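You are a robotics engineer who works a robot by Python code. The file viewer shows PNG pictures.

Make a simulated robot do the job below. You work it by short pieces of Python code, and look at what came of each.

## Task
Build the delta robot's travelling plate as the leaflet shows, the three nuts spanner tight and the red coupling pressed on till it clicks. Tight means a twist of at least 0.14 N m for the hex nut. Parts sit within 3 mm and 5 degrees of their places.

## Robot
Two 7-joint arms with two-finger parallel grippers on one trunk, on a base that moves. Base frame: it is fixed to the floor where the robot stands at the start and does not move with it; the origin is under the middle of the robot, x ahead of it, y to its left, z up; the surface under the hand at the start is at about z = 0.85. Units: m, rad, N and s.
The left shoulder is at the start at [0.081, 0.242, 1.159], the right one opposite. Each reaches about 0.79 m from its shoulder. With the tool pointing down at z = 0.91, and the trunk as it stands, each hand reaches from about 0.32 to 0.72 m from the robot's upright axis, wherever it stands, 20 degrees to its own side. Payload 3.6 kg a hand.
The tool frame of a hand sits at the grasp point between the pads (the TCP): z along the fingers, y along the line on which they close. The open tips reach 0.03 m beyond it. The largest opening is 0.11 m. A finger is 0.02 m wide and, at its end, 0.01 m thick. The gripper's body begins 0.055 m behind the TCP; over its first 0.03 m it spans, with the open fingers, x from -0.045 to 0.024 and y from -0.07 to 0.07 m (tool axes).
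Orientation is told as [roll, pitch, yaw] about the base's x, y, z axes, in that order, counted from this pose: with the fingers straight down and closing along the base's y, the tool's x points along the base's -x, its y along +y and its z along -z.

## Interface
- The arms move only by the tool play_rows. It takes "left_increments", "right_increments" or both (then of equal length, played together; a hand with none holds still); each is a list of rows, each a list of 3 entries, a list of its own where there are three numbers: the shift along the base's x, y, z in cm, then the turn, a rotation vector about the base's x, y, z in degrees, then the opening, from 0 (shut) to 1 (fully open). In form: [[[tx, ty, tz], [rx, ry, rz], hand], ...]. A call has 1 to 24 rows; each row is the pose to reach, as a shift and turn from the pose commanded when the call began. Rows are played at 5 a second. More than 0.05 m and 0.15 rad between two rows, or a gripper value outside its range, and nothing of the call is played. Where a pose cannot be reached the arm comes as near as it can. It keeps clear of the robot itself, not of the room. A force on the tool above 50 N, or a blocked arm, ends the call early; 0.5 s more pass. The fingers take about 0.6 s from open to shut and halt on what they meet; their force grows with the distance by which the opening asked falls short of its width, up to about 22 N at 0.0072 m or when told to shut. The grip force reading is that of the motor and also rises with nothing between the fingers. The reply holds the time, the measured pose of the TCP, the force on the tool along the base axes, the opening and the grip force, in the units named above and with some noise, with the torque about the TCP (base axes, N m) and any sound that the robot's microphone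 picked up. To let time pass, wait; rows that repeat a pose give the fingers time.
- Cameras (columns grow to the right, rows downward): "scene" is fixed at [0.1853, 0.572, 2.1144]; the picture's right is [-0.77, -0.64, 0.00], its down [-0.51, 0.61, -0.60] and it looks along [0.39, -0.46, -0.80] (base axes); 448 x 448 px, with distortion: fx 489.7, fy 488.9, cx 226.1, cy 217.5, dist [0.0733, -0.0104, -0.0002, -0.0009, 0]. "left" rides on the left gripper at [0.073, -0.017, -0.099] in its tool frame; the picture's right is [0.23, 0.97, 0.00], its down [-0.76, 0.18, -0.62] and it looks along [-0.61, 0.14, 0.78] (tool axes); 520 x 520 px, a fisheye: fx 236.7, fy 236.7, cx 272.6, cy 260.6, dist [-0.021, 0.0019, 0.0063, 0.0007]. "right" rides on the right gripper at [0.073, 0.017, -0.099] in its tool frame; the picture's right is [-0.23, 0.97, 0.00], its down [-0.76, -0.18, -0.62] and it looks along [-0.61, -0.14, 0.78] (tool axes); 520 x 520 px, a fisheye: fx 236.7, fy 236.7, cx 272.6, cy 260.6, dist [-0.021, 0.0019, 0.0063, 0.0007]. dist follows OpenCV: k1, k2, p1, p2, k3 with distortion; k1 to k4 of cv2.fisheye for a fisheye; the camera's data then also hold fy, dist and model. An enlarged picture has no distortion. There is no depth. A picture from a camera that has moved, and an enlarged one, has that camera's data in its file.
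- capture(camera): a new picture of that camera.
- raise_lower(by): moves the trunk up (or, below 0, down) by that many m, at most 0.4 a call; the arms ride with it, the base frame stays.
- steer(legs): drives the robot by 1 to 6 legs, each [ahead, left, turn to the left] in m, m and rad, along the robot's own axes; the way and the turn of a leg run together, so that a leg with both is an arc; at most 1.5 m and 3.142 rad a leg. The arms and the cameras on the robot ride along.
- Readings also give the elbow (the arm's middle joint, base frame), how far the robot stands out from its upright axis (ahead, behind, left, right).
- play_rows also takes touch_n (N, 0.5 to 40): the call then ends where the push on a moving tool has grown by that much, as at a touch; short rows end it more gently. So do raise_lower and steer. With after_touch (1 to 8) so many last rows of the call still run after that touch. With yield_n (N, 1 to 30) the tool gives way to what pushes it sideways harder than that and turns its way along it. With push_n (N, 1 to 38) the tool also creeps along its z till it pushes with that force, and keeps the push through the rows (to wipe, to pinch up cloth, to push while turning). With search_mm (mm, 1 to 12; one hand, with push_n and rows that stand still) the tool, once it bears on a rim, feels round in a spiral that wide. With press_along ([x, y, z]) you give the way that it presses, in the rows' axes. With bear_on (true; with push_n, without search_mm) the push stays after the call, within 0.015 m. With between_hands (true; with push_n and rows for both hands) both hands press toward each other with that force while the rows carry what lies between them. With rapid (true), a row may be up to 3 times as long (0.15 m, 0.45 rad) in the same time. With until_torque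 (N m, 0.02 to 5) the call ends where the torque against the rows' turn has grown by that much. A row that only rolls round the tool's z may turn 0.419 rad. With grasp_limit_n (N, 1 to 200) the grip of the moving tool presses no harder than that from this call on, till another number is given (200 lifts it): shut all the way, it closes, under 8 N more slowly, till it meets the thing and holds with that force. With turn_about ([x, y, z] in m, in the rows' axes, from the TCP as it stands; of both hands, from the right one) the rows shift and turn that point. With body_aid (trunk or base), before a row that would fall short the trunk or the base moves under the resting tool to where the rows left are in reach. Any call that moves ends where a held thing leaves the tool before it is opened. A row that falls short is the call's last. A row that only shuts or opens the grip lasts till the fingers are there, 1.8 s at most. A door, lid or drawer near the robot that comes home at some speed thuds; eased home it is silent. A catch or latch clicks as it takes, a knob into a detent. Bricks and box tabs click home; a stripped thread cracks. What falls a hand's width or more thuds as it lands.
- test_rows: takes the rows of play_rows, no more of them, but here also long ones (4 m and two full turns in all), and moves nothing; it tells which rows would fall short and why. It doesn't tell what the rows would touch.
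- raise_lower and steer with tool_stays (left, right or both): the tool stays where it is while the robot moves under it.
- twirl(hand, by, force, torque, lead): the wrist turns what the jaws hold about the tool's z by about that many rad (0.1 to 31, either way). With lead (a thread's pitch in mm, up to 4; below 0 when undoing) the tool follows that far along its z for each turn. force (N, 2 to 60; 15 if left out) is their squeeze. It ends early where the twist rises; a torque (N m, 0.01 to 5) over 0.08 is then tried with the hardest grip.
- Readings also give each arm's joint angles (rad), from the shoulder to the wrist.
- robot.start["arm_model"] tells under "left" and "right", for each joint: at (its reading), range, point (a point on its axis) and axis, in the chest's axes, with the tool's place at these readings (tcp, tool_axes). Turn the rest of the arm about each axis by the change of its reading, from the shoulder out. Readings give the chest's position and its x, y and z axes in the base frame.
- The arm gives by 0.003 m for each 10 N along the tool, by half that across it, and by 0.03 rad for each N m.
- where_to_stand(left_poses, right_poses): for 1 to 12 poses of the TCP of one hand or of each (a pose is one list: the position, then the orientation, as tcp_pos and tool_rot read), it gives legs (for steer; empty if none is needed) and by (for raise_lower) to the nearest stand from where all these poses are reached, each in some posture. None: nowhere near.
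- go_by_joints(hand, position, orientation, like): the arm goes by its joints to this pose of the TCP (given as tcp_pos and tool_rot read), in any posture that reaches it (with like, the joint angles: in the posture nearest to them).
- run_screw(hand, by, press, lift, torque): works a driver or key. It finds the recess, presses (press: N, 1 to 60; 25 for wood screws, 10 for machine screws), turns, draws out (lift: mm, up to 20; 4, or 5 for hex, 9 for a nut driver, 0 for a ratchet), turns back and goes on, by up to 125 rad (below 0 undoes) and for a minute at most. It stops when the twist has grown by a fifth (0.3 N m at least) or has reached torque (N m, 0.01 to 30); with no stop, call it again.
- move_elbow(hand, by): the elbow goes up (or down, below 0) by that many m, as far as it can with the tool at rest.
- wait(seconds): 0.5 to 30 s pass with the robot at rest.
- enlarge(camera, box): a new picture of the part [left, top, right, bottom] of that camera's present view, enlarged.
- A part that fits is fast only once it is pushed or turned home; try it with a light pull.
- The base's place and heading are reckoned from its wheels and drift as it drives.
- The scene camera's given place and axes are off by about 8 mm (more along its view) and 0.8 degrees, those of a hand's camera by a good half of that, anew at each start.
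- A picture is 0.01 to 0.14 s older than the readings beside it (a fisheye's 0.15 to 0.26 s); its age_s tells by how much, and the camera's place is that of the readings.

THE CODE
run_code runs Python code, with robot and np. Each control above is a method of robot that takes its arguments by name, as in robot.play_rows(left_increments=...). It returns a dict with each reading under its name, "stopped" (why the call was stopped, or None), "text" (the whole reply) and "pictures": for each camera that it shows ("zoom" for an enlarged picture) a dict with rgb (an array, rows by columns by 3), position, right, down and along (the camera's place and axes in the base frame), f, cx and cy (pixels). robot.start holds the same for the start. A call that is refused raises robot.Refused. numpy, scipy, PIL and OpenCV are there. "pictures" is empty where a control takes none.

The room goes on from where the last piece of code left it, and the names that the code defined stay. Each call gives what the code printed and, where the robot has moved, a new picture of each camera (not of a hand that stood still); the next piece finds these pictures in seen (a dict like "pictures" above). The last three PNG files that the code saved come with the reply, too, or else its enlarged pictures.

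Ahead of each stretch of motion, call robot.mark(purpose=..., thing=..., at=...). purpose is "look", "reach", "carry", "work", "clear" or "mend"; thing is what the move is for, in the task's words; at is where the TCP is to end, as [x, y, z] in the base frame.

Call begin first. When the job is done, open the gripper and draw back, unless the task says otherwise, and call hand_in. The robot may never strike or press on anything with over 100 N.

Request:
begin()

```text
The code runs in /workdir/runs/start0.
time_s: 0.0
left_tcp_pos: [0.3349, 0.0975, 1.1598]
left_tool_rot: [-0.001, 0.0, 0.002]
left_contact_force: [0.5, 0.2, -0.1]
left_ft_torque: [-0.02, 0.03, -0.01]
left_finger_gap: 0.1101
left_finger_force: 0.1
left_joint angles: [2.503, 0.562, -1.691, 2.105, 2.847, -1.831, 2.059]
left_elbow: [0.2823, 0.3828, 1.3499]
right_tcp_pos: [0.4056, -0.268, 1.1529]
right_tool_rot: [-0.001, -0.001, 0.0]
right_contact_force: [-0.1, 0.5, -0.1]
right_ft_torque: [-0.01, -0.01, -0.03]
right_finger_gap: 0.11
right_finger_force: 0.1
right_joint angles: [2.215, 1.014, -1.513, 1.997, -2.042, 2.391, -2.988]
right_elbow: [0.2519, -0.4922, 1.2444]
trunk travel left (down, up): [-0.275, 0.488]
robot x, y, heading: [0.0017, 0.0004, -0.001]
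stands out: [0.46, 0.27, 0.446, 0.557]
chest position: [0.0608, -0.0018, 1.1608]
chest axes: [[0.9852, 0.0, -0.1713], [0.0, 1.0, 0.0001], [0.1713, -0.0001, 0.9852]]
at 0 s; pictures: scene, right, left
```

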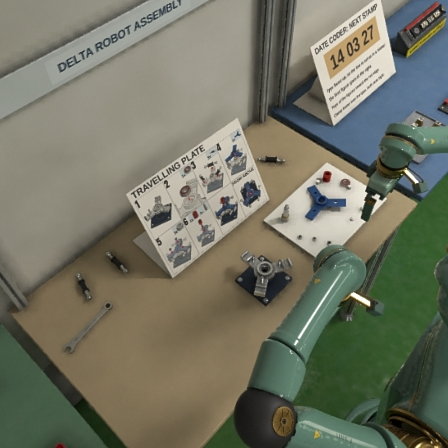

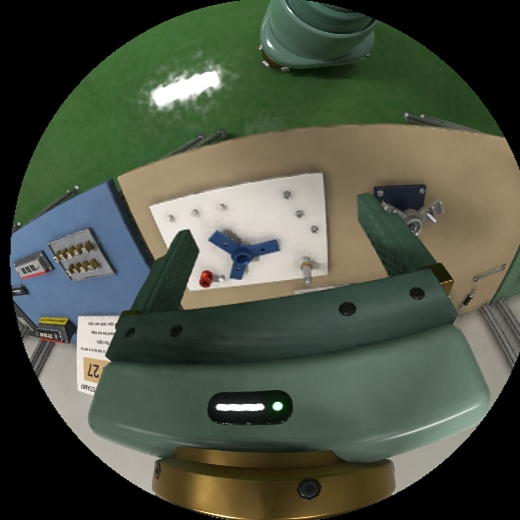

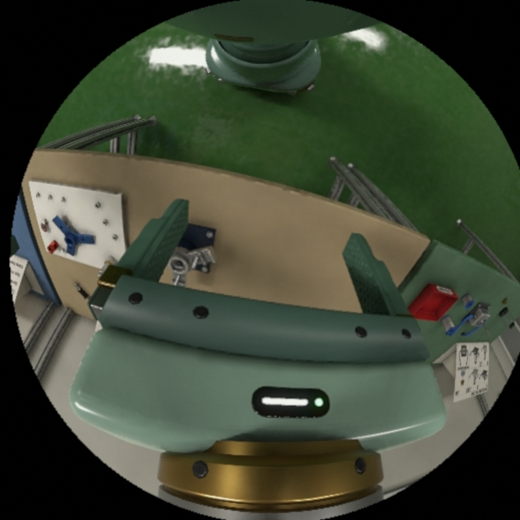

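```python
from PIL import Image
def save(p,name,scale=1):
    im=Image.fromarray(p['rgb'] if isinstance(p,dict) else p)
    if scale!=1: im=im.resize((int(im.width*scale),int(im.height*scale)),Image.LANCZOS)
    im.save(name)
r=robot.enlarge(camera='scene',box=[120,115,280,275]); print(r['text']); z=r['pictures']['zoom']; print({k:v for k,v in z.items() if k!='rgb'}, z['rgb'].shape)
save(z,'a.png',2)
r=robot.enlarge(camera='scene',box=[260,150,380,270]); save(r['pictures']['zoom'],'b.png',2)
r=robot.enlarge(camera='scene',box=[225,235,305,315]); save(r['pictures']['zoom'],'c.png',2)
print(robot.start.keys())
print(robot.start['arm_model'])
```

```text
2.80 times; it has an f, cx and cy of its own
{'position': array([0.1853, 0.572 , 2.1144]), 'right': array([-0.765, -0.644,  0.   ]), 'down': array([-0.5148,  0.6115, -0.6009]), 'along': array([ 0.387 , -0.4597, -0.7993]), 'f': 1372.1, 'cx': 296.5, 'cy': 286.6, 'age_s': 0.022} (448, 448, 3)
dict_keys(['stopped', 'text', 'time_s', 'left_tcp_pos', 'left_tool_rot', 'left_contact_force', 'left_ft_torque', 'left_finger_gap', 'left_finger_force', 'left_joint angles', 'left_elbow', 'right_tcp_pos', 'right_tool_rot', 'right_contact_force', 'right_ft_torque', 'right_finger_gap', 'right_finger_force', 'right_joint angles', 'right_elbow', 'trunk travel left (down, up)', 'robot x, y, heading', 'stands out', 'chest position', 'chest axes', 'pictures', 'arm_model'])
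{'left': {'at': [2.50228, 0.562, -1.69122, 2.10452, 2.84716, -1.83033, 2.05879], 'range': [[-1.15192, 2.96706], [-0.40143, 2.56563], [-2.56563, 2.56563], [0.03491, 2.51327], [-2.86234, 2.86234], [-2.86234, 2.86234], [-3.00197, 3.00197]], 'point': [[0.0194, 0.1738, 0.0002], [0.0194, 0.2418, 0.0002], [0.0666, 0.2917, 0.0638], [0.1888, 0.3836, 0.2224], [0.2166, 0.2928, 0.2409], [0.2358, 0.0981, 0.2327], [0.2452, 0.0981, 0.1785]], 'axis': [[0.0, -1.0, 0.0001], [-0.8028, 0.0001, 0.5962], [-0.5045, -0.5329, -0.6793], [0.7588, 0.1016, -0.6433], [-0.0978, 0.9943, 0.0417], [-0.8396, 0.4053, 0.3618], [-0.1712, 0.0, 0.9852]], 'slides': [False, False, False, False, False, False, False], 'tcp': [0.2683, 0.0981, 0.0455], 'tool_axes': [[-0.9852, -0.0009, -0.1712], [-0.0009, 1.0, -0.0001], [0.1712, 0.0, -0.9852]]}, 'right': {'at': [2.2143, 1.01369, -1.5139, 1.99683, -2.04273, 2.3904, -2.98783], 'range': [[-1.15192, 2.96706], [-0.40143, 2.56563], [-2.56563, 2.56563], [0.03491, 2.51327], [-2.86234, 2.86234], [-2.86234, 2.86234], [-3.00197, 3.00197]], 'point': [[0.0194, -0.1736, 0.0002], [0.0194, -0.2416, 0.0002], [0.059, -0.3211, 0.0299], [0.1701, -0.491, 0.1155], [0.2269, -0.4306, 0.165], [0.3075, -0.2677, 0.2381], [0.3169, -0.2677, 0.1839]], 'axis': [[0.0, -1.0, 0.0001], [0.6005, -0.0001, -0.7997], [0.4228, -0.8487, 0.3176], [-0.6381, -0.03, 0.7694], [0.4112, 0.8316, 0.3734], [-0.0453, 0.8555, -0.5158], [0.1711, -0.0003, -0.9853]], 'slides': [False, False, False, False, False, False, False], 'tcp': [0.34, -0.2678, 0.0509], 'tool_axes': [[-0.9853, -0.0003, -0.1711], [-0.0002, 1.0, -0.0004], [0.1711, -0.0003, -0.9853]]}}
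at 0 s; pictures: a.png, b.png, c.png
```

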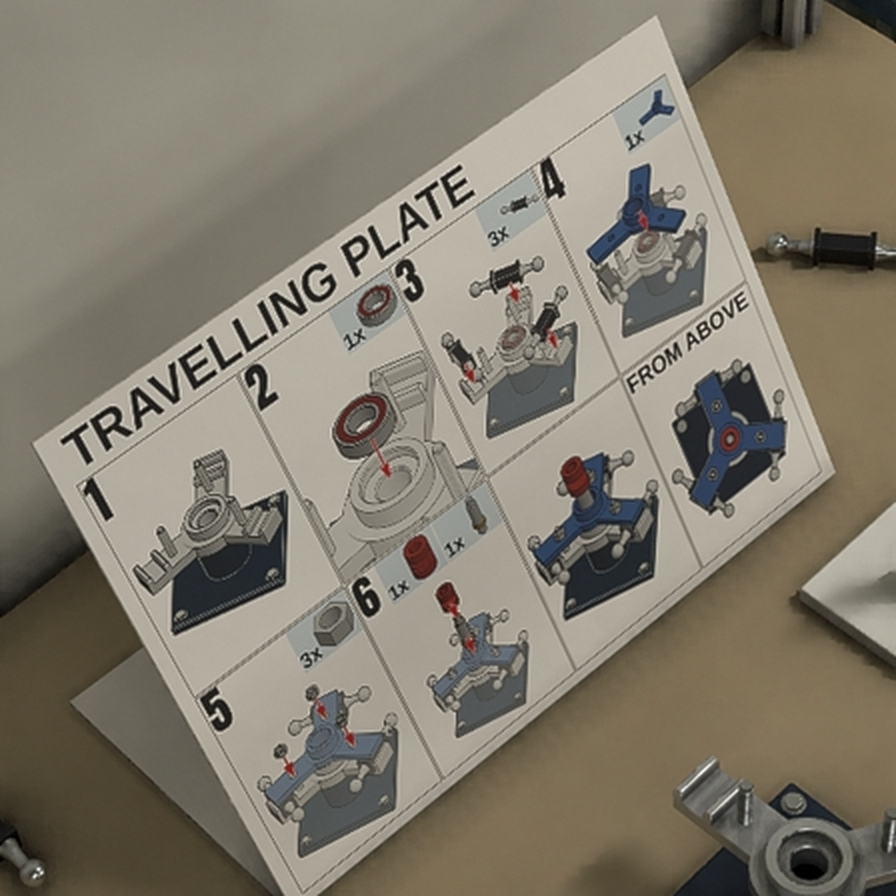

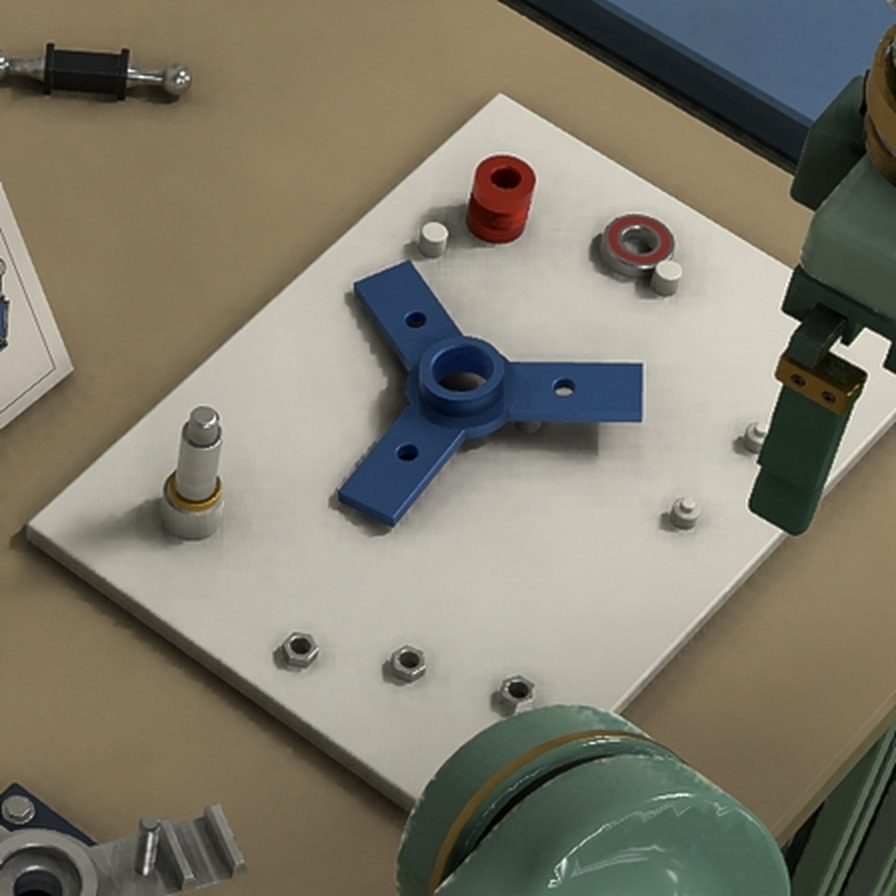

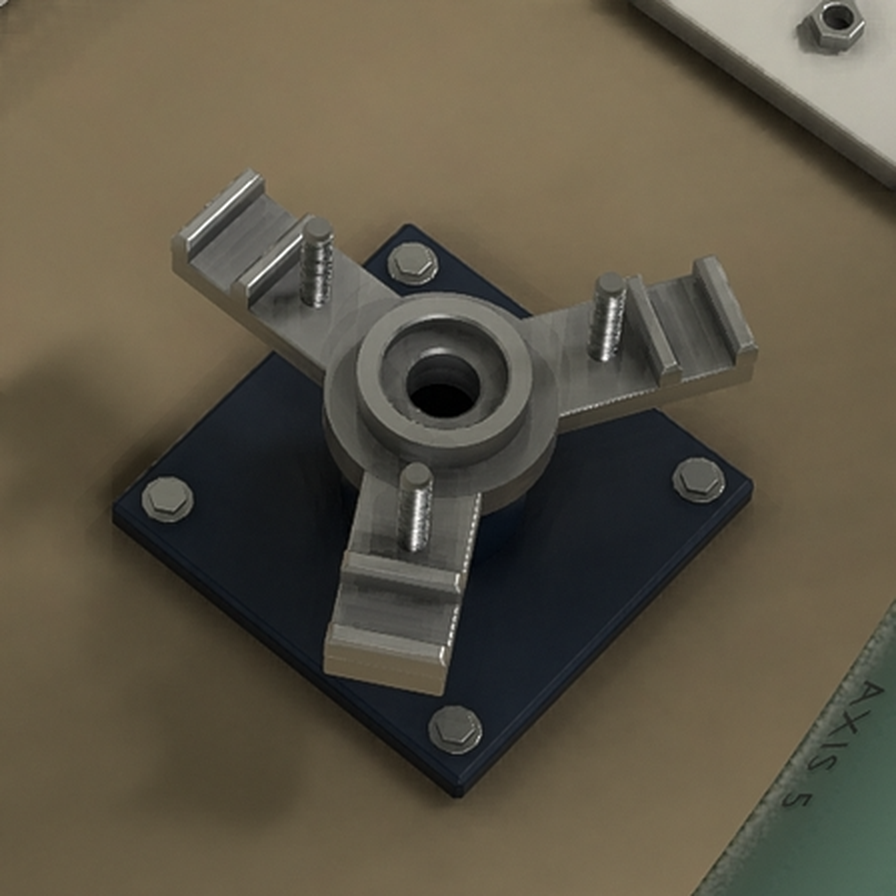

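```python
def zoom(cam,box,name=None,scale=2):
    r=robot.enlarge(camera=cam,box=[int(round(b)) for b in box]); z=r['pictures']['zoom']
    if name: save(z,name,scale)
    return z
zoom('scene',[128,160,208,240],'a.png')
zoom('scene',[190,120,270,200],'b.png')
zoom('scene',[150,195,235,280],'c.png')
```

```text
at 0 s; pictures: a.png, b.png, c.png
```

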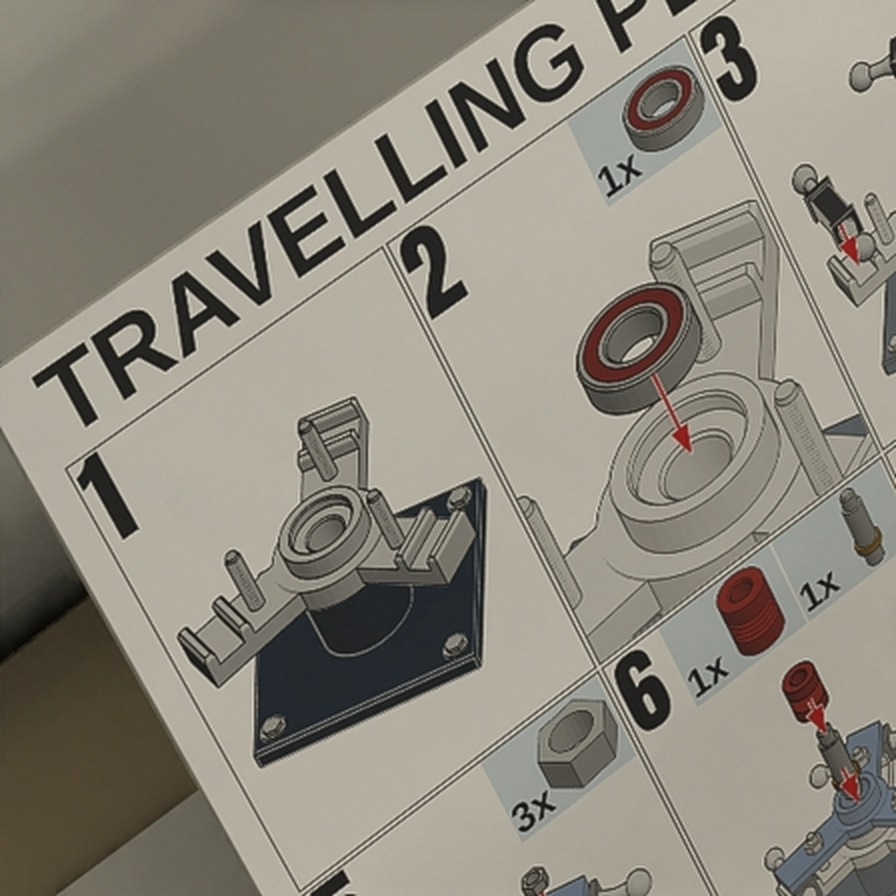

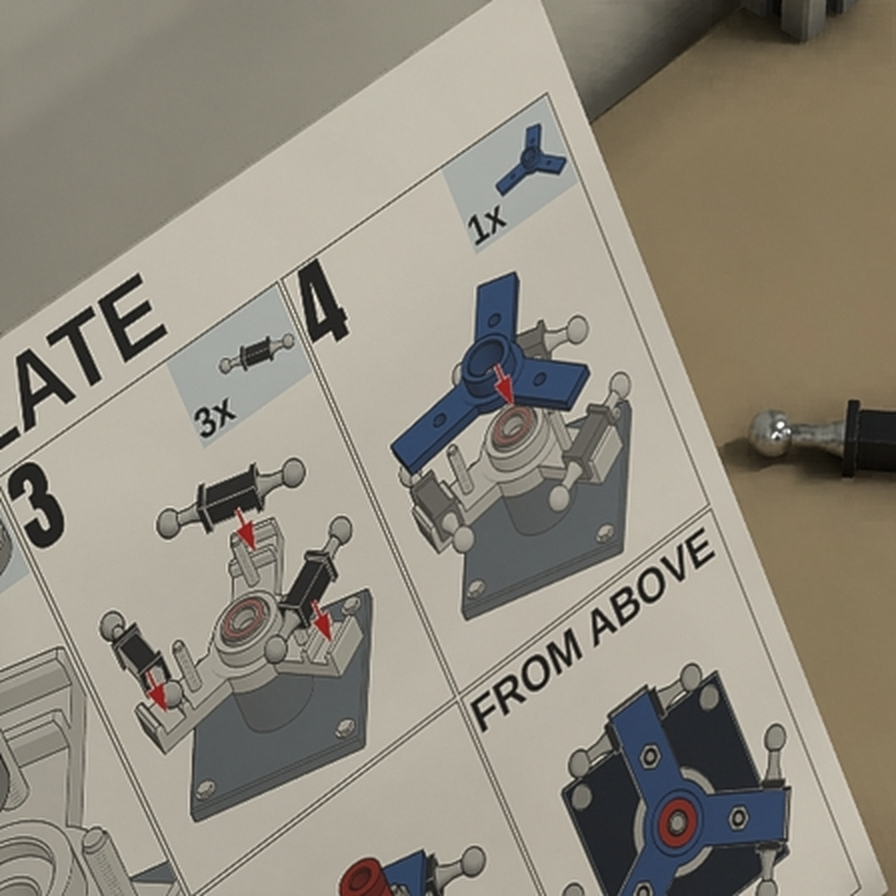

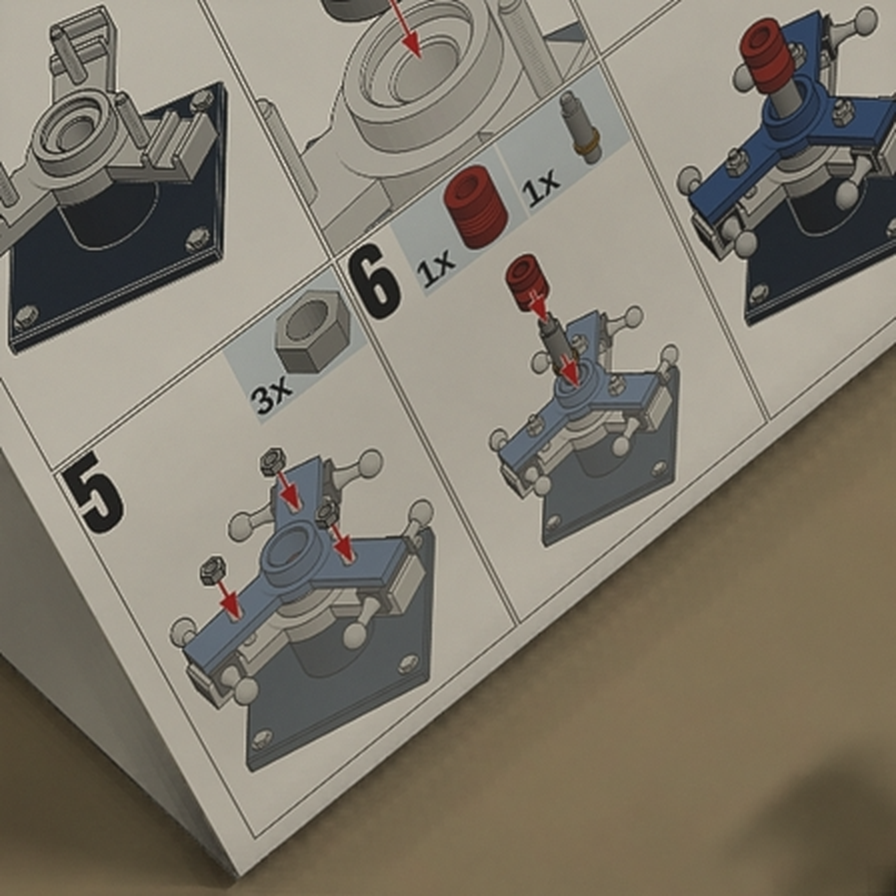

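```python
zoom('scene',[205,165,275,235],'a.png')
zoom('scene',[55,240,175,360],'b.png')
zoom('scene',[185,140,240,195],'c.png')
```

```text
at 0 s; pictures: a.png, b.png, c.png
```

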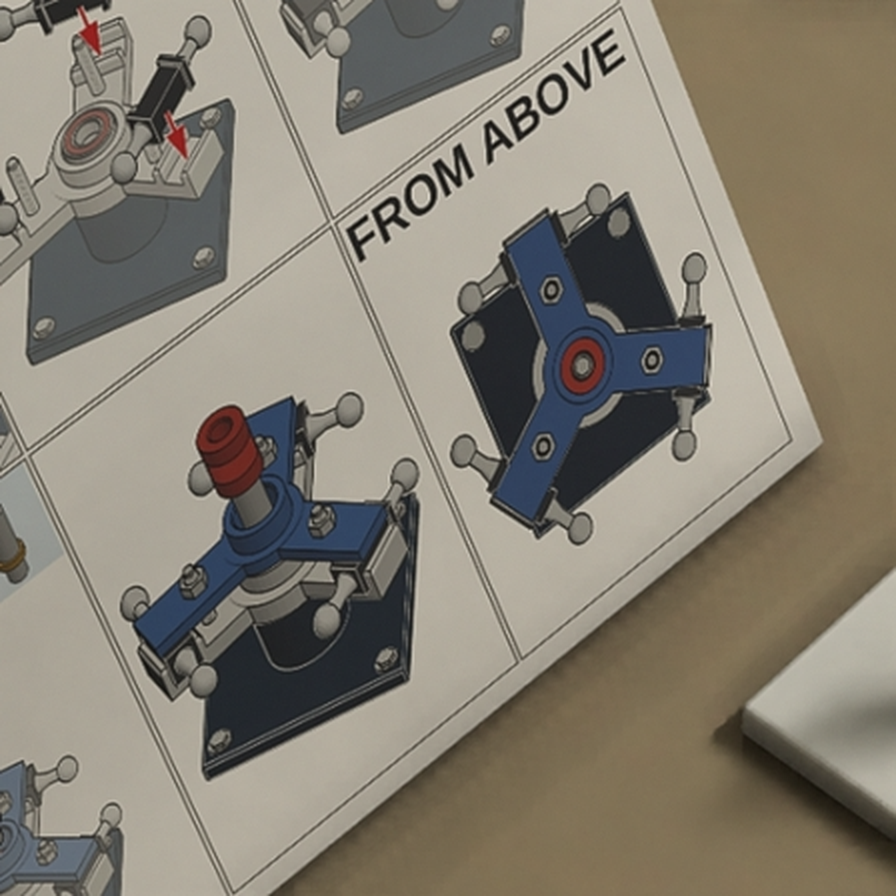

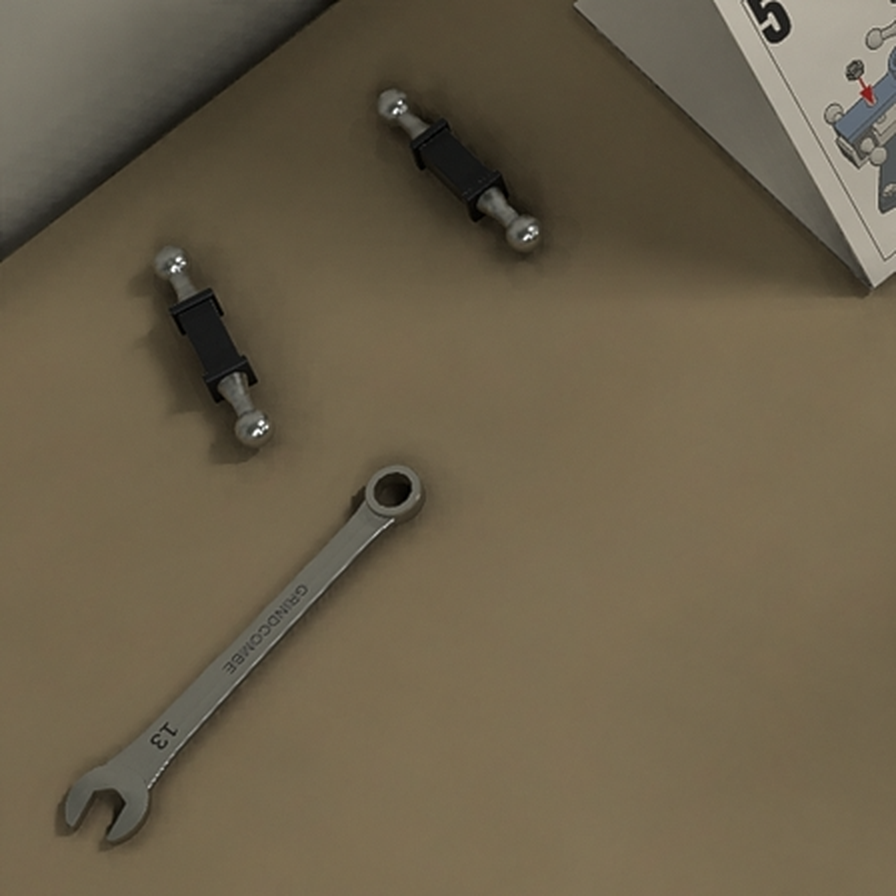

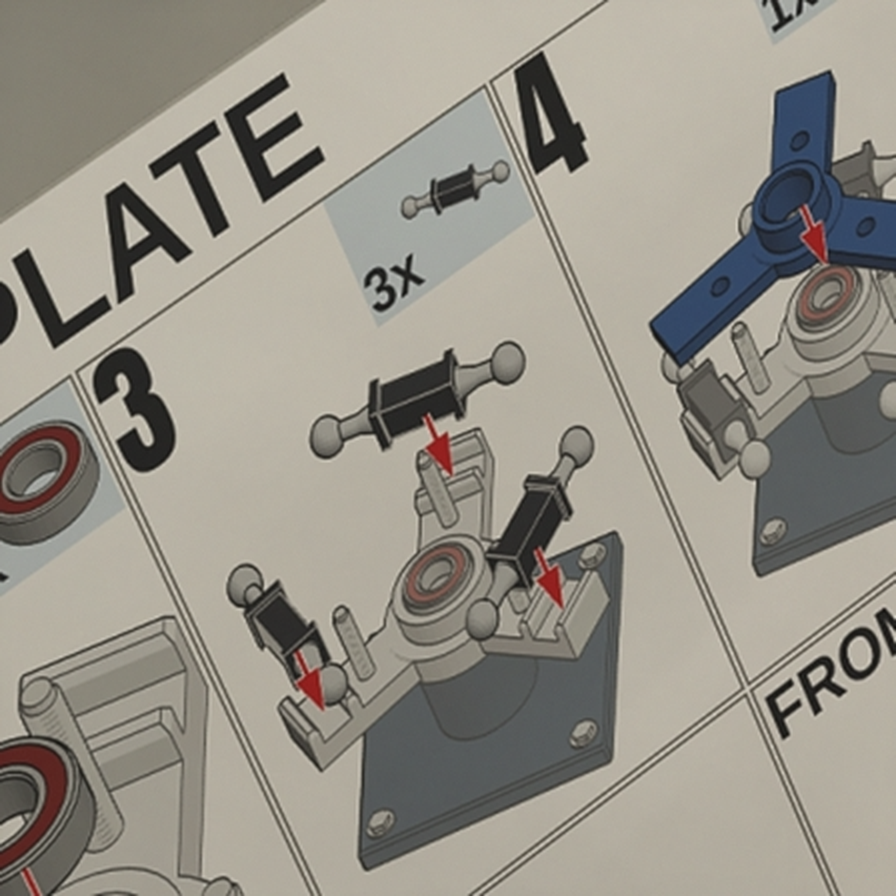

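```python
import cv2
for c in ['scene','left','right']:
    print(c,{k:v for k,v in robot.start['pictures'][c].items() if k!='rgb'})
zR0=zoom('right',[140,140,340,340],'a.png'); print({k:v for k,v in zR0.items() if k!='rgb'}, zR0['rgb'].shape)
zR1=zoom('right',[360,165,460,265],'b.png')
zL0=zoom('left',[140,205,240,305],'c.png')
```

```text
scene {'position': array([0.1853, 0.572 , 2.1144]), 'right': array([-0.765, -0.644,  0.   ]), 'down': array([-0.5148,  0.6115, -0.6009]), 'along': array([ 0.387 , -0.4597, -0.7993]), 'f': 489.7, 'cx': 226.1, 'cy': 217.5, 'fy': 488.9, 'dist': array([ 0.0733, -0.0104, -0.0002, -0.0009,  0.    ]), 'model': 'radial', 'age_s': 0.022}
left {'position': array([0.2611, 0.0825, 1.2588]), 'right': array([-0.228 ,  0.9736, -0.0012]), 'down': array([0.7617, 0.1792, 0.6226]), 'along': array([ 0.6064,  0.141 , -0.7825]), 'f': 236.7, 'cx': 272.6, 'cy': 260.6, 'fy': 236.7, 'dist': array([-0.021 ,  0.0019,  0.0063,  0.0007]), 'model': 'fisheye', 'age_s': 0.235}
right {'position': array([ 0.3328, -0.251 ,  1.2527]), 'right': array([2.276e-01, 9.737e-01, 5.000e-04]), 'down': array([ 0.7618, -0.1784,  0.6228]), 'along': array([ 0.6065, -0.1415, -0.7824]), 'f': 236.7, 'cx': 272.6, 'cy': 260.6, 'fy': 236.7, 'dist': array([-0.021 ,  0.0019,  0.0063,  0.0007]), 'model': 'fisheye', 'age_s': 0.173}
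{'position': array([ 0.3328, -0.251 ,  1.2527]), 'right': array([2.276e-01, 9.737e-01, 5.000e-04]), 'down': array([ 0.7618, -0.1784,  0.6228]), 'along': array([ 0.6065, -0.1415, -0.7824]), 'f': 498.3, 'cx': 355.8, 'cy': 321.8, 'age_s': 0.173} (520, 520, 3)
at 0 s; pictures: a.png, b.png, c.png
```

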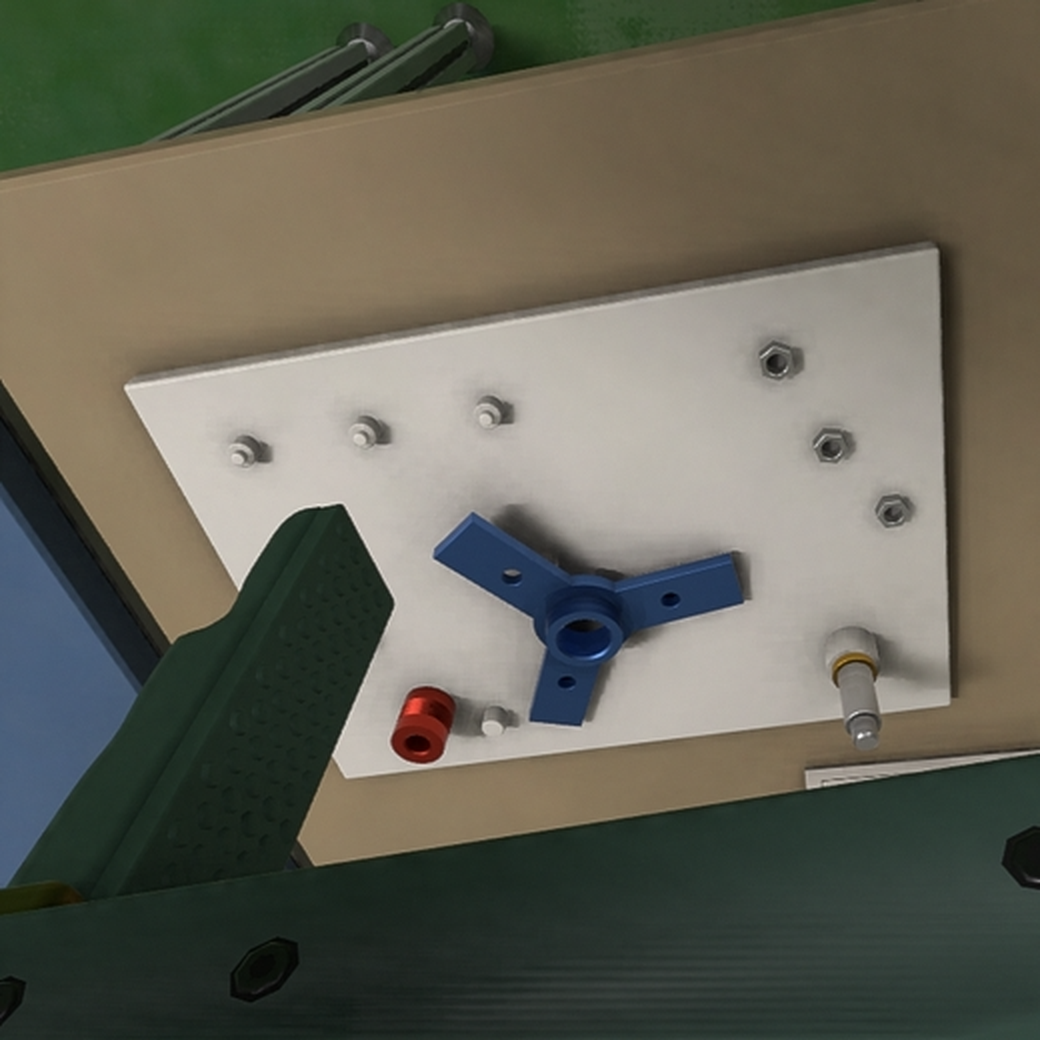

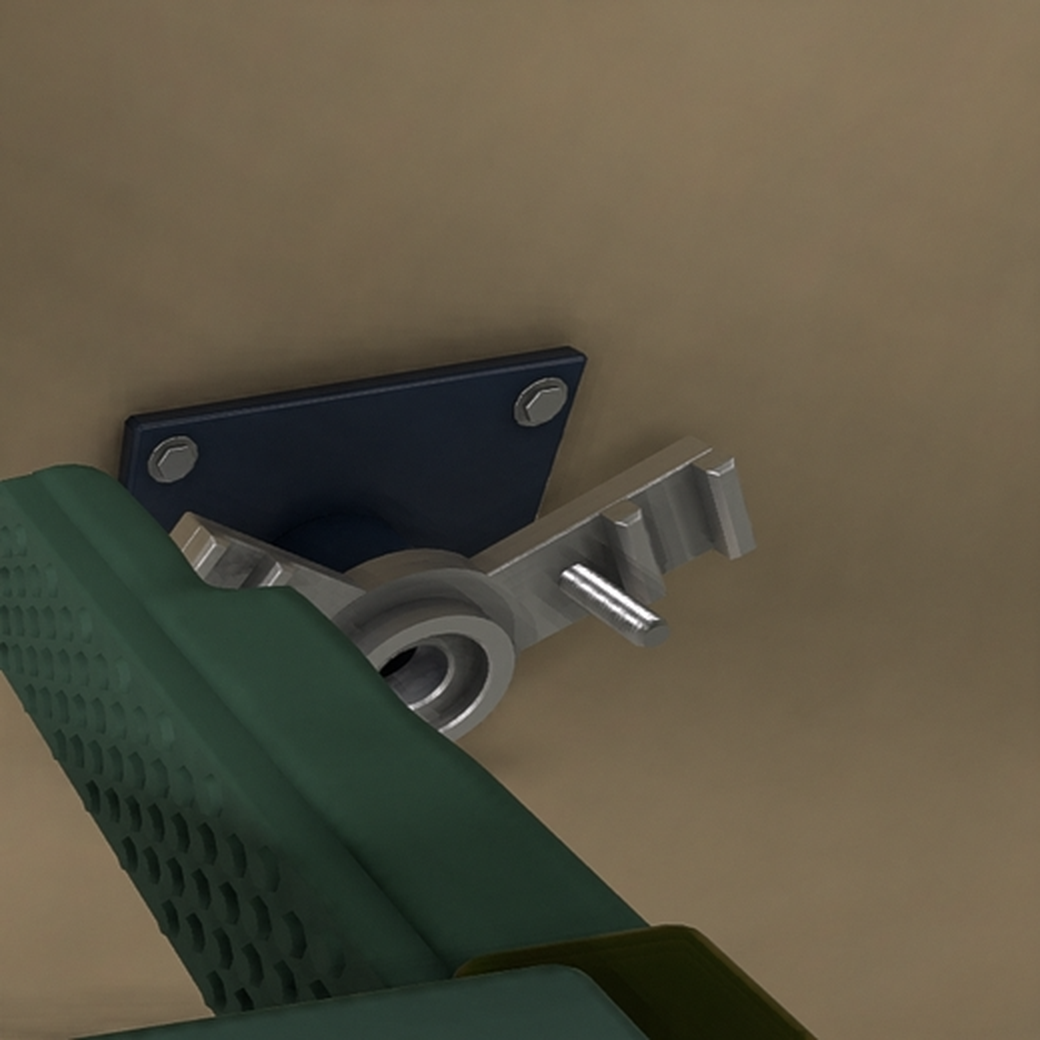

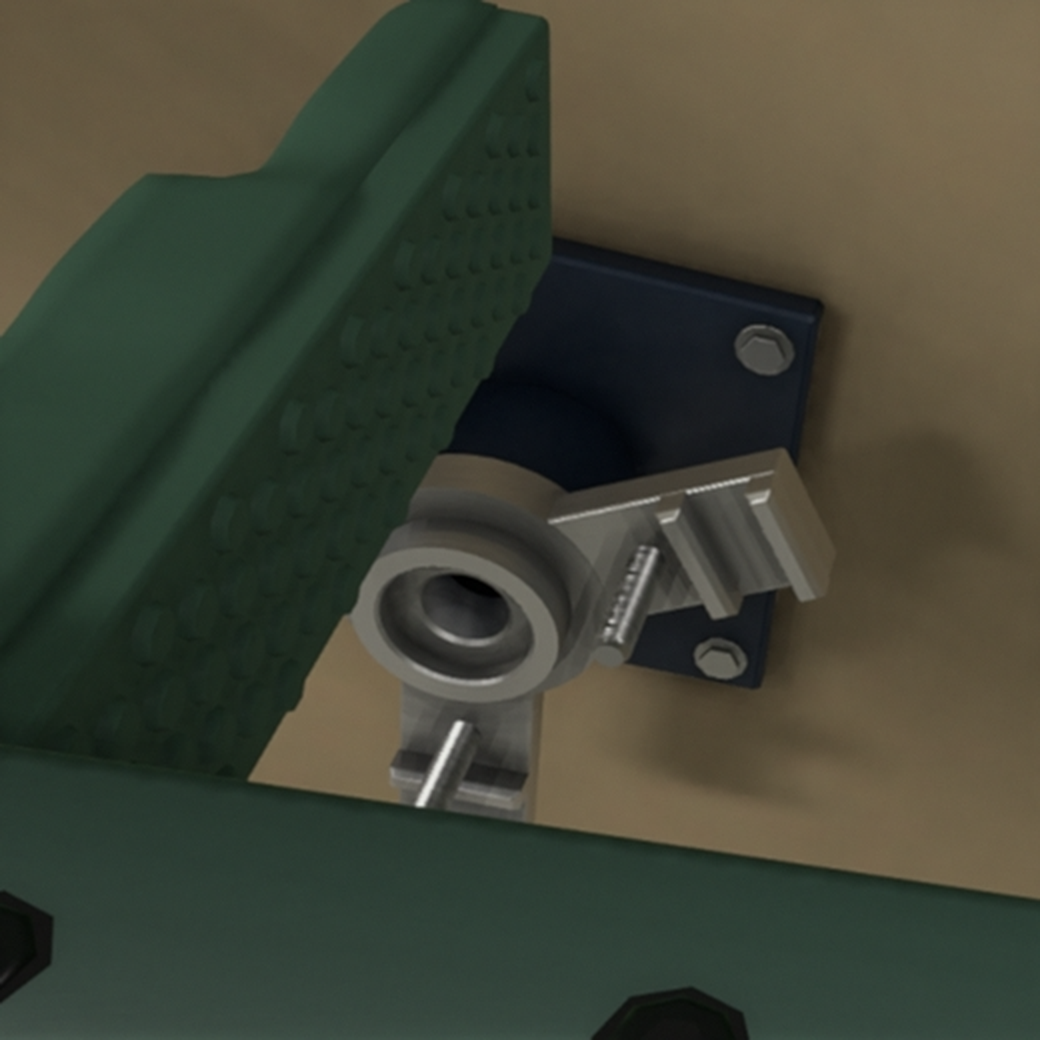

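```python
for i in range(4):
    r=robot.capture(camera='left'); p=r['pictures']['left']; print(r['text'][:300].replace('\n',' | '), p['position'],p['right'],p['along'])
print(r.keys())
zL1=zoom('left',[20,170,150,300],'a.png'); print({k:v for k,v in zL1.items() if k!='rgb'})
zR2=zoom('right',[440,235,520,315],'b.png'); print({k:v for k,v in zR2.items() if k!='rgb'})
zS=zoom('scene',[245,125,320,200],'c.png')
```

```text
taken [0.2611 0.0825 1.2588] [-0.228   0.9736 -0.0012] [ 0.6064  0.141  -0.7825]
taken [0.2611 0.0825 1.2588] [-0.228   0.9736 -0.0012] [ 0.6064  0.141  -0.7825]
taken [0.2611 0.0825 1.2588] [-0.228   0.9736 -0.0012] [ 0.6064  0.141  -0.7825]
taken [0.2611 0.0825 1.2588] [-0.228   0.9736 -0.0012] [ 0.6064  0.141  -0.7825]
dict_keys(['stopped', 'text', 'taken', 'pictures'])
{'position': array([0.2611, 0.0825, 1.2588]), 'right': array([-0.228 ,  0.9736, -0.0012]), 'down': array([0.7617, 0.1792, 0.6226]), 'along': array([ 0.6064,  0.141 , -0.7825]), 'f': 213.0, 'cx': 456.7, 'cy': 456.7, 'age_s': 0.235}
{'position': array([ 0.3328, -0.251 ,  1.2527]), 'right': array([2.276e-01, 9.737e-01, 5.000e-04]), 'down': array([ 0.7618, -0.1784,  0.6228]), 'along': array([ 0.6065, -0.1415, -0.7824]), 'f': 537.9, 'cx': -467.0, 'cy': 201.0, 'age_s': 0.173}
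at 0 s; pictures: a.png, b.png, c.png
```

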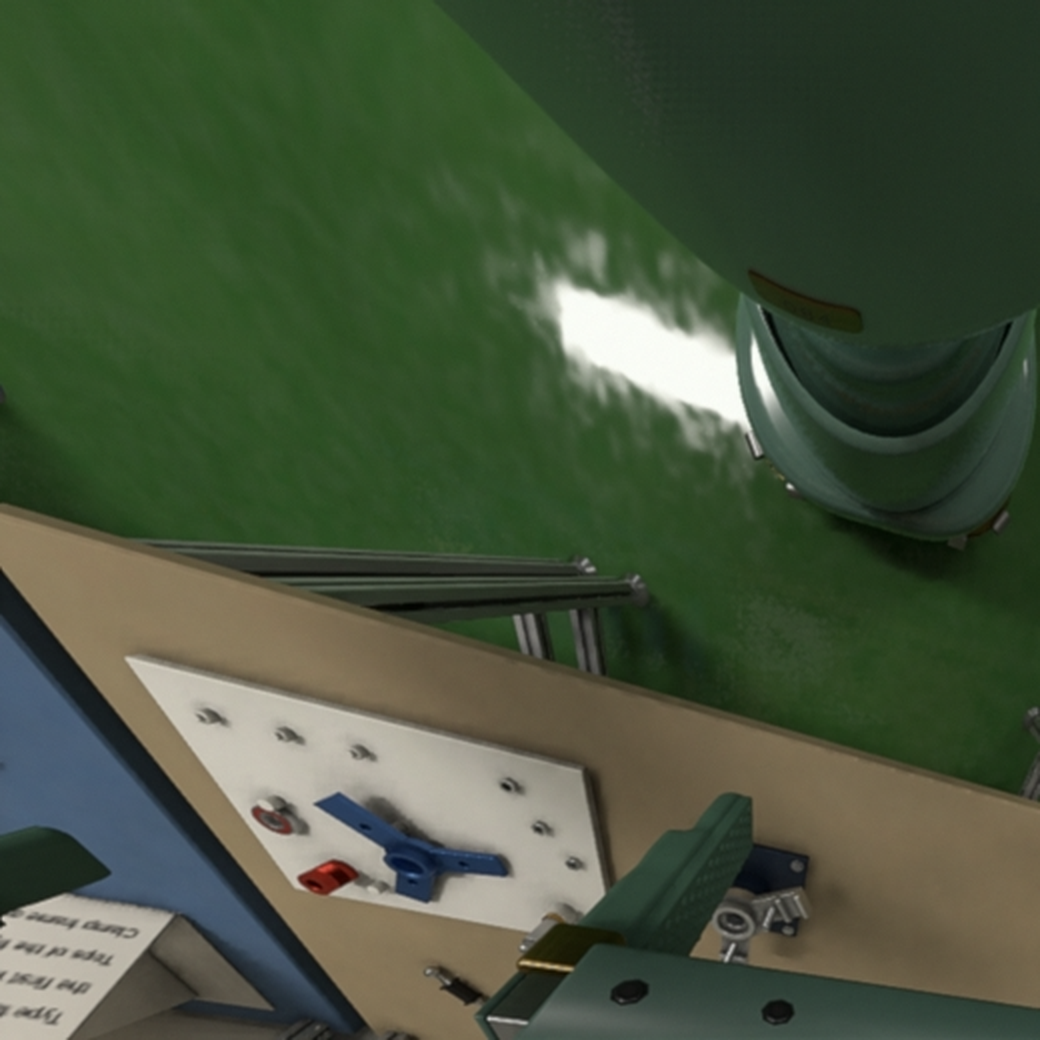

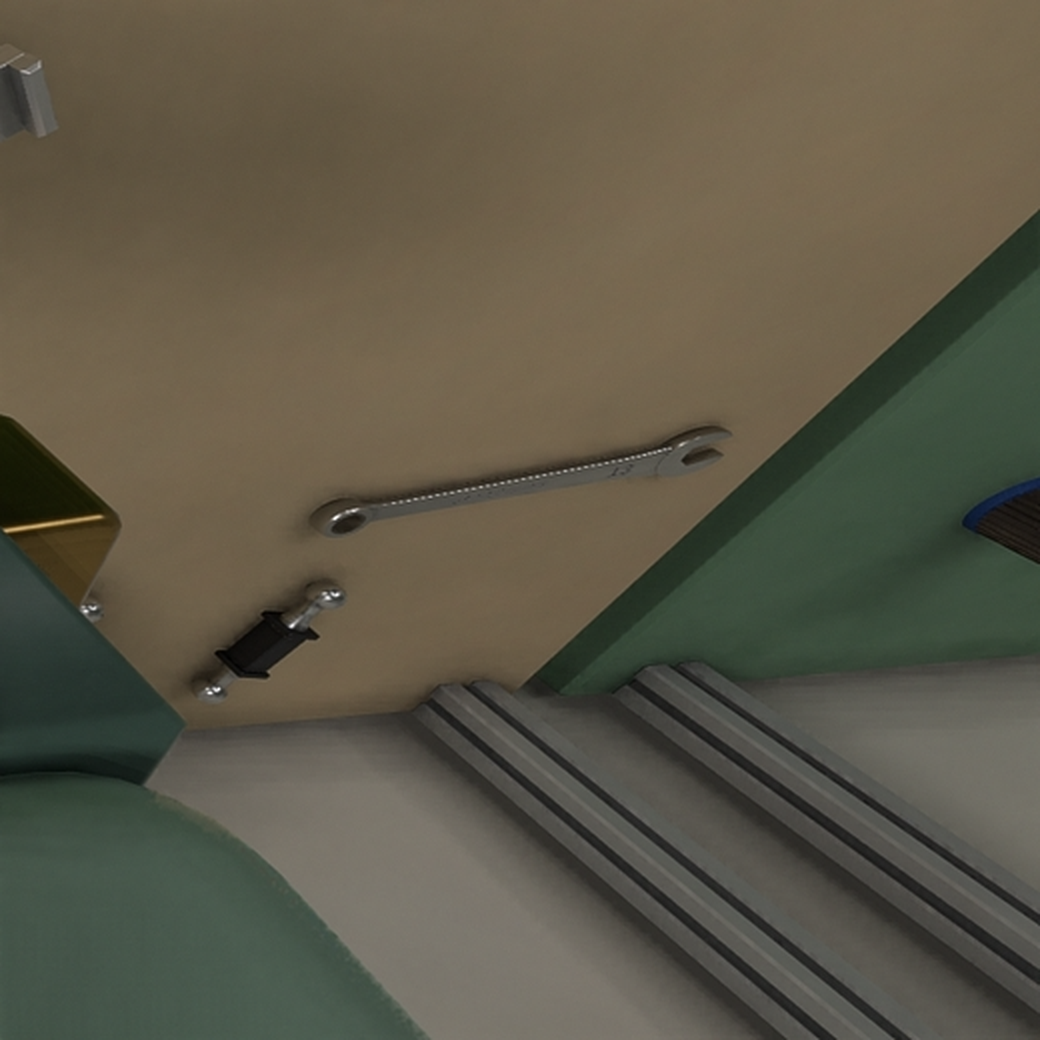

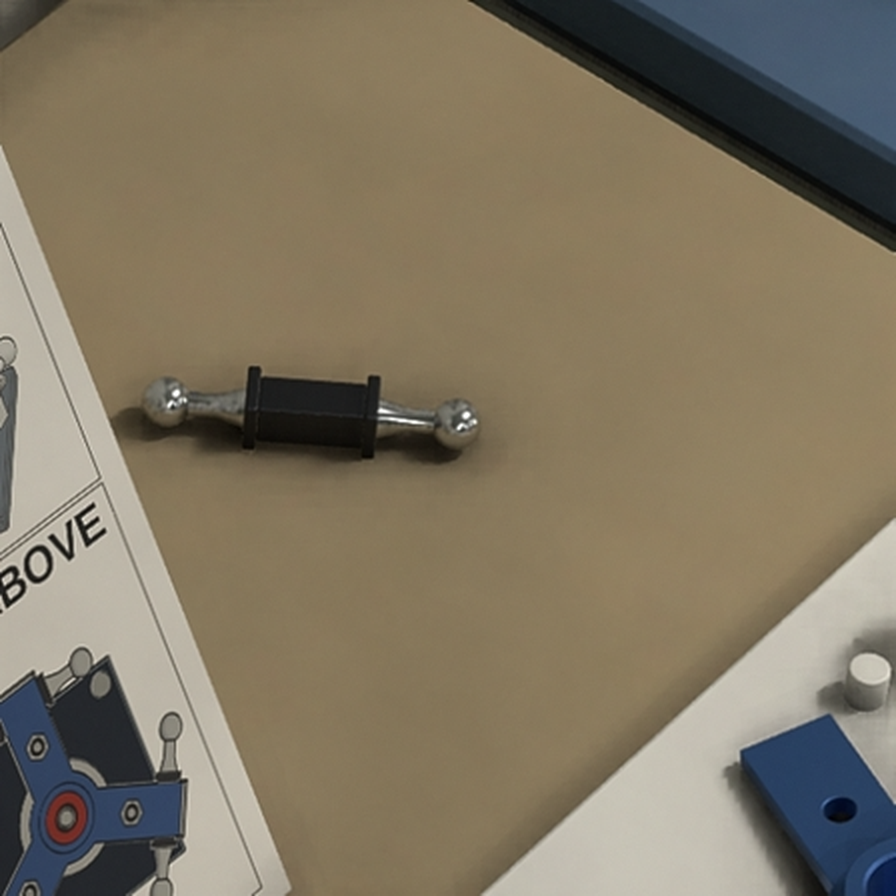

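```python
from scipy.spatial.transform import Rotation as Rot
from scipy.optimize import least_squares
V={}; OBS=[]
def reg(name,cam,z,scale=2):
    V[name]=dict(cam=cam,z=z,s=scale,R=np.array([z['right'],z['down'],z['along']]).T.astype(float),p=np.array(z['position'],float))
    U,_,Wt=np.linalg.svd(V[name]['R']); V[name]['R']=U@Wt
def view(name,cam,box,file=None,scale=2):
    z=zoom(cam,box,file,scale); reg(name,cam,z,scale); return z
CAL={c:np.zeros(6) for c in ['scene','left','right']}
def campose(v,cal=None):
    cal=CAL if cal is None else cal
    d=V[v]; e=cal[d['cam']]
    R=d['R']@Rot.from_rotvec(e[3:]).as_matrix(); p=d['p']+d['R']@e[:3]
    if 'dp' in d: p=p+d['dp']
    return R,p
def proj(v,P,cal=None):
    d=V[v]; z=d['z']; R,p=campose(v,cal); q=(np.atleast_2d(P)-p)@R
    uv=np.stack([z['f']*q[:,0]/q[:,2]+z['cx'],z['f']*q[:,1]/q[:,2]+z['cy']],1)
    return (uv+0.5)*d['s']-0.5
def ray(v,uv,cal=None):
    d=V[v]; z=d['z']; R,p=campose(v,cal); u=(np.array(uv,float)+0.5)/d['s']-0.5
    q=np.array([(u[0]-z['cx'])/z['f'],(u[1]-z['cy'])/z['f'],1]); q=R@q
    return p,q/np.linalg.norm(q)
def onz(v,uv,zz):
    p,d=ray(v,uv); return p+d*(zz-p[2])/d[2]
def tri(obs):
    A=np.zeros((3,3)); b=np.zeros(3)
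    for v,uv in obs:
        p,d=ray(v,uv); M=np.eye(3)-np.outer(d,d); A+=M; b+=M@p
    return np.linalg.solve(A,b)
view('St','scene',[260,150,380,270]); view('Sf','scene',[225,235,305,315]); view('Sl','scene',[55,240,175,360]); reg('Sa','scene',zS)
reg('R0','right',zR0);reg('R1','right',zR1);reg('R2','right',zR2);reg('L0','left',zL0);reg('L1','left',zL1)
PT={'Ta':[('St',(501,94)),('R0',(345,777))],'Tb':[('St',(27,526)),('R0',(949,704))],'Tc':[('R0',(937,247)),('L1',(584,769))],'Td':[('R0',(124,387)),('L1',(126,657))],
'n1':[('St',(301,646)),('R0',(893,511)),('L1',(573,862))],'n2':[('St',(409,660)),('R0',(830,446)),('L1',(540,828))],'n3':[('St',(517,689)),('R0',(776,361)),('L1',(507,786))],
'h1':[('St',(415,319)),('R0',(567,682)),('L1',(412,884))],'h2':[('St',(563,387)),('R0',(512,576)),('L1',(366,827))],'h3':[('St',(407,453)),('R0',(670,599)),('L1',(466,864))],
'hubtop':[('St',(461,371)),('R0',(585,636))],
'shaft':[('St',(203,417)),('R0',(866,741))],'coup':[('St',(506,177)),('R0',(418,742)),('L1',(313,883))],'bear':[('St',(639,238)),('L1',(272,820))],
'b2':[('Sf',(700,478)),('R1',(173,461))],'b3':[('Sf',(456,728)),('R1',(543,403)),('L0',(765,353))],'b4':[('Sf',(168,497)),('L0',(720,660))],
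's3':[('Sf',(418,476)),('R1',(655,633)),('L0',(609,655))],'bore':[('Sf',(444,370)),('L0',(455,623))],
'ring':[('Sl',(394,489)),('R2',(345,520))],'A1a':[('Sl',(171,265)),('R2',(210,689))],'A1b':[('Sl',(253,428)),('R2',(325,596))],'A3b':[('Sa',(457,423)),('L1',(434,974))]}
def BA(PT,verbose=True):
    names=list(PT); X0=np.array([tri(PT[n]) for n in names]); cams=['scene','left','right']
    sig={'scene':np.array([.005,.005,.009,.008,.008,.008]),'left':np.array([.003]*3+[.005]*3),'right':np.array([.003]*3+[.005]*3)}
    def res(x):
        cal={c:x[6*i:6*i+6] for i,c in enumerate(cams)}; X=x[18:].reshape(-1,3); r=[]
        for n,P in zip(names,X):
            for v,uv in PT[n]: r.append((proj(v,P,cal)[0]-uv)/1.5)
        for c in cams: r.append(cal[c]/sig[c])
        return np.concatenate(r)
    s=least_squares(res,np.concatenate([CAL[c] for c in cams]+[X0.ravel()]),x_scale=0.001,loss='soft_l1')
    for i,c in enumerate(cams): CAL[c]=s.x[6*i:6*i+6]
    X=dict(zip(names,s.x[18:].reshape(-1,3)))
    if verbose:
        for c in cams: print(c,np.round(CAL[c][:3]*1000,1),np.round(np.degrees(CAL[c][3:]),2))
        for n in names: print(n,np.round(X[n],4),[np.round(proj(v,X[n])[0]-uv,1).tolist() for v,uv in PT[n]])
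    return X
X=BA(PT)
```

```text
scene [-4.5 -1.2  7. ] [-0.04 -0.43  0.63]
left [ 0.6 -1.8 -1.8] [ 0.09 -0.17  0.15]
right [-0.1  0.8  0.6] [-0.15  0.25 -0.41]
Ta [ 0.6881 -0.5435  0.8603] [[0.1, -0.4], [0.3, -0.4]]
Tb [ 0.7084 -0.2064  0.8578] [[-0.2, -1.2], [0.4, -1.6]]
Tc [ 0.4709 -0.1931  0.8548] [[-0.1, -0.3], [-0.0, 0.8]]
Td [ 0.4524 -0.5314  0.8586] [[0.1, 0.2], [0.0, -0.5]]
n1 [ 0.5797 -0.2236  0.8648] [[0.3, 1.4], [-0.4, 0.6], [-0.4, 2.1]]
n2 [ 0.5418 -0.2464  0.8641] [[0.0, 1.2], [-0.2, 0.6], [-0.9, 0.5]]
n3 [ 0.4993 -0.2622  0.8645] [[0.7, 1.3], [-0.1, 1.7], [0.0, 0.0]]
h1 [ 0.6388 -0.3951  0.8723] [[0.4, -0.4], [0.3, 0.5], [0.8, -1.5]]
h2 [ 0.5655 -0.3966  0.8809] [[0.2, -0.3], [0.2, 0.1], [0.3, -0.4]]
h3 [ 0.6012 -0.3322  0.8698] [[-0.7, -0.1], [0.1, -0.5], [-1.3, -0.3]]
hubtop [ 0.603  -0.3733  0.8848] [[-0.0, -0.2], [0.1, -0.2]]
shaft [ 0.6571 -0.2528  0.9279] [[-0.1, -0.4], [0.2, -0.4]]
coup [ 0.6463 -0.4747  0.8905] [[0.5, 0.9], [-0.7, 1.0], [1.0, 0.8]]
bear [ 0.589  -0.5007  0.8683] [[0.2, -0.0], [0.2, 0.2]]
b2 [ 0.5269 -0.0849  0.8591] [[-0.5, -0.8], [0.0, -1.1]]
b3 [0.5322 0.0132 0.8595] [[-0.3, -1.0], [0.1, -0.4], [0.3, -0.4]]
b4 [0.6304 0.007  0.858 ] [[0.0, -0.0], [0.0, -0.0]]
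s3 [5.586e-01 2.000e-04 9.394e-01] [[0.4, -1.0], [-0.1, -0.0], [0.8, -0.2]]
bore [ 0.5792 -0.0392  0.9157] [[-0.4, 1.3], [-1.0, 0.3]]
ring [0.8653 0.3069 0.8562] [[0.3, 1.0], [-0.3, 1.9]]
A1a [1.0058 0.2973 0.8576] [[0.1, 0.2], [-0.1, 0.4]]
A1b [0.9264 0.3238 0.8571] [[-0.1, -0.4], [0.1, -0.6]]
A3b [ 0.8089 -0.4533  0.8637] [[-0.4, 0.2], [-2.6, -0.5]]
at 0 s; pictures: 021_zoom.png, 022_zoom.png, 023_zoom.png
```

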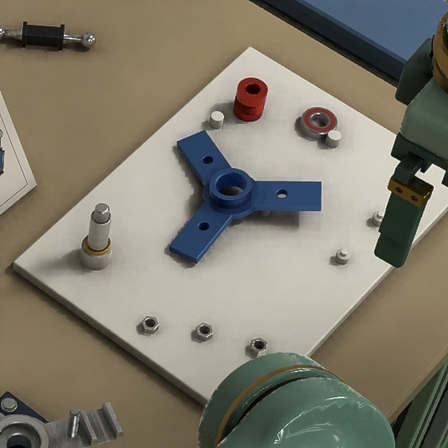

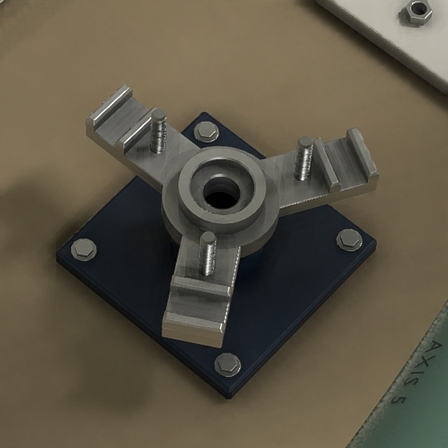

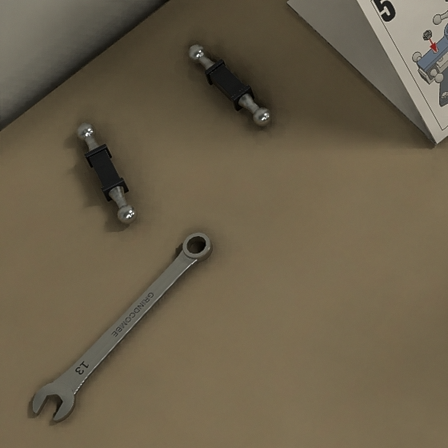

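```python
view('Sall','scene',[0,0,448,448],'a.png')
view('Sp','scene',[298,176,354,232],'b.png')
view('Rp','right',[200,210,290,300],'c.png')
for uv in [(0,180),(920,0)]: print('edge',onz('R0',uv,0.85))
for uv in [(0,505),(1040,800)]: print('edge',onz('L1',uv,0.85))
for n,uv in [('A2a',(393,106)),('A2b',(524,233)),('A1a',(171,265)),('A1b',(253,428)),('ring',(394,489)),('open',(105,805))]: print(n,onz('Sl',uv,0.858))
for n,uv in [('A3a',(165,402)),('A3b',(457,423))]: print(n,onz('Sa',uv,0.858))
for n,uv in [('leaf back',(576,8)),('leaf front',(872,291)),('wall',(0,262)),('wall',(330,5))]: print(n,onz('Sl',uv,0.85))
print('leaf front right',onz('St',(73,371),0.85))
```

```text
edge [ 0.37048152 -0.5351483   0.85      ]
edge [ 0.38906114 -0.19133927  0.85      ]
edge [ 0.36384436 -0.54851103  0.85      ]
edge [0.40288478 0.24571646 0.85      ]
A2a [0.99367454 0.1917342  0.858     ]
A2b [0.90883451 0.19895365 0.858     ]
A1a [1.00568441 0.29736965 0.858     ]
A1b [0.92568376 0.32404657 0.858     ]
ring [0.86475601 0.30708636 0.858     ]
open [0.8511212  0.45695706 0.858     ]
A3a [ 0.88287299 -0.41096617  0.858     ]
A3b [ 0.81165574 -0.45808007  0.858     ]
leaf back [0.97611389 0.1083585  0.85      ]
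leaf front [0.78816001 0.12771047 0.85      ]
wall [1.06451362 0.33793892 0.85      ]
wall [1.05654027 0.17236256 0.85      ]
leaf front right [ 0.74714197 -0.29168942  0.85      ]
at 0 s; pictures: a.png, b.png, c.png
```

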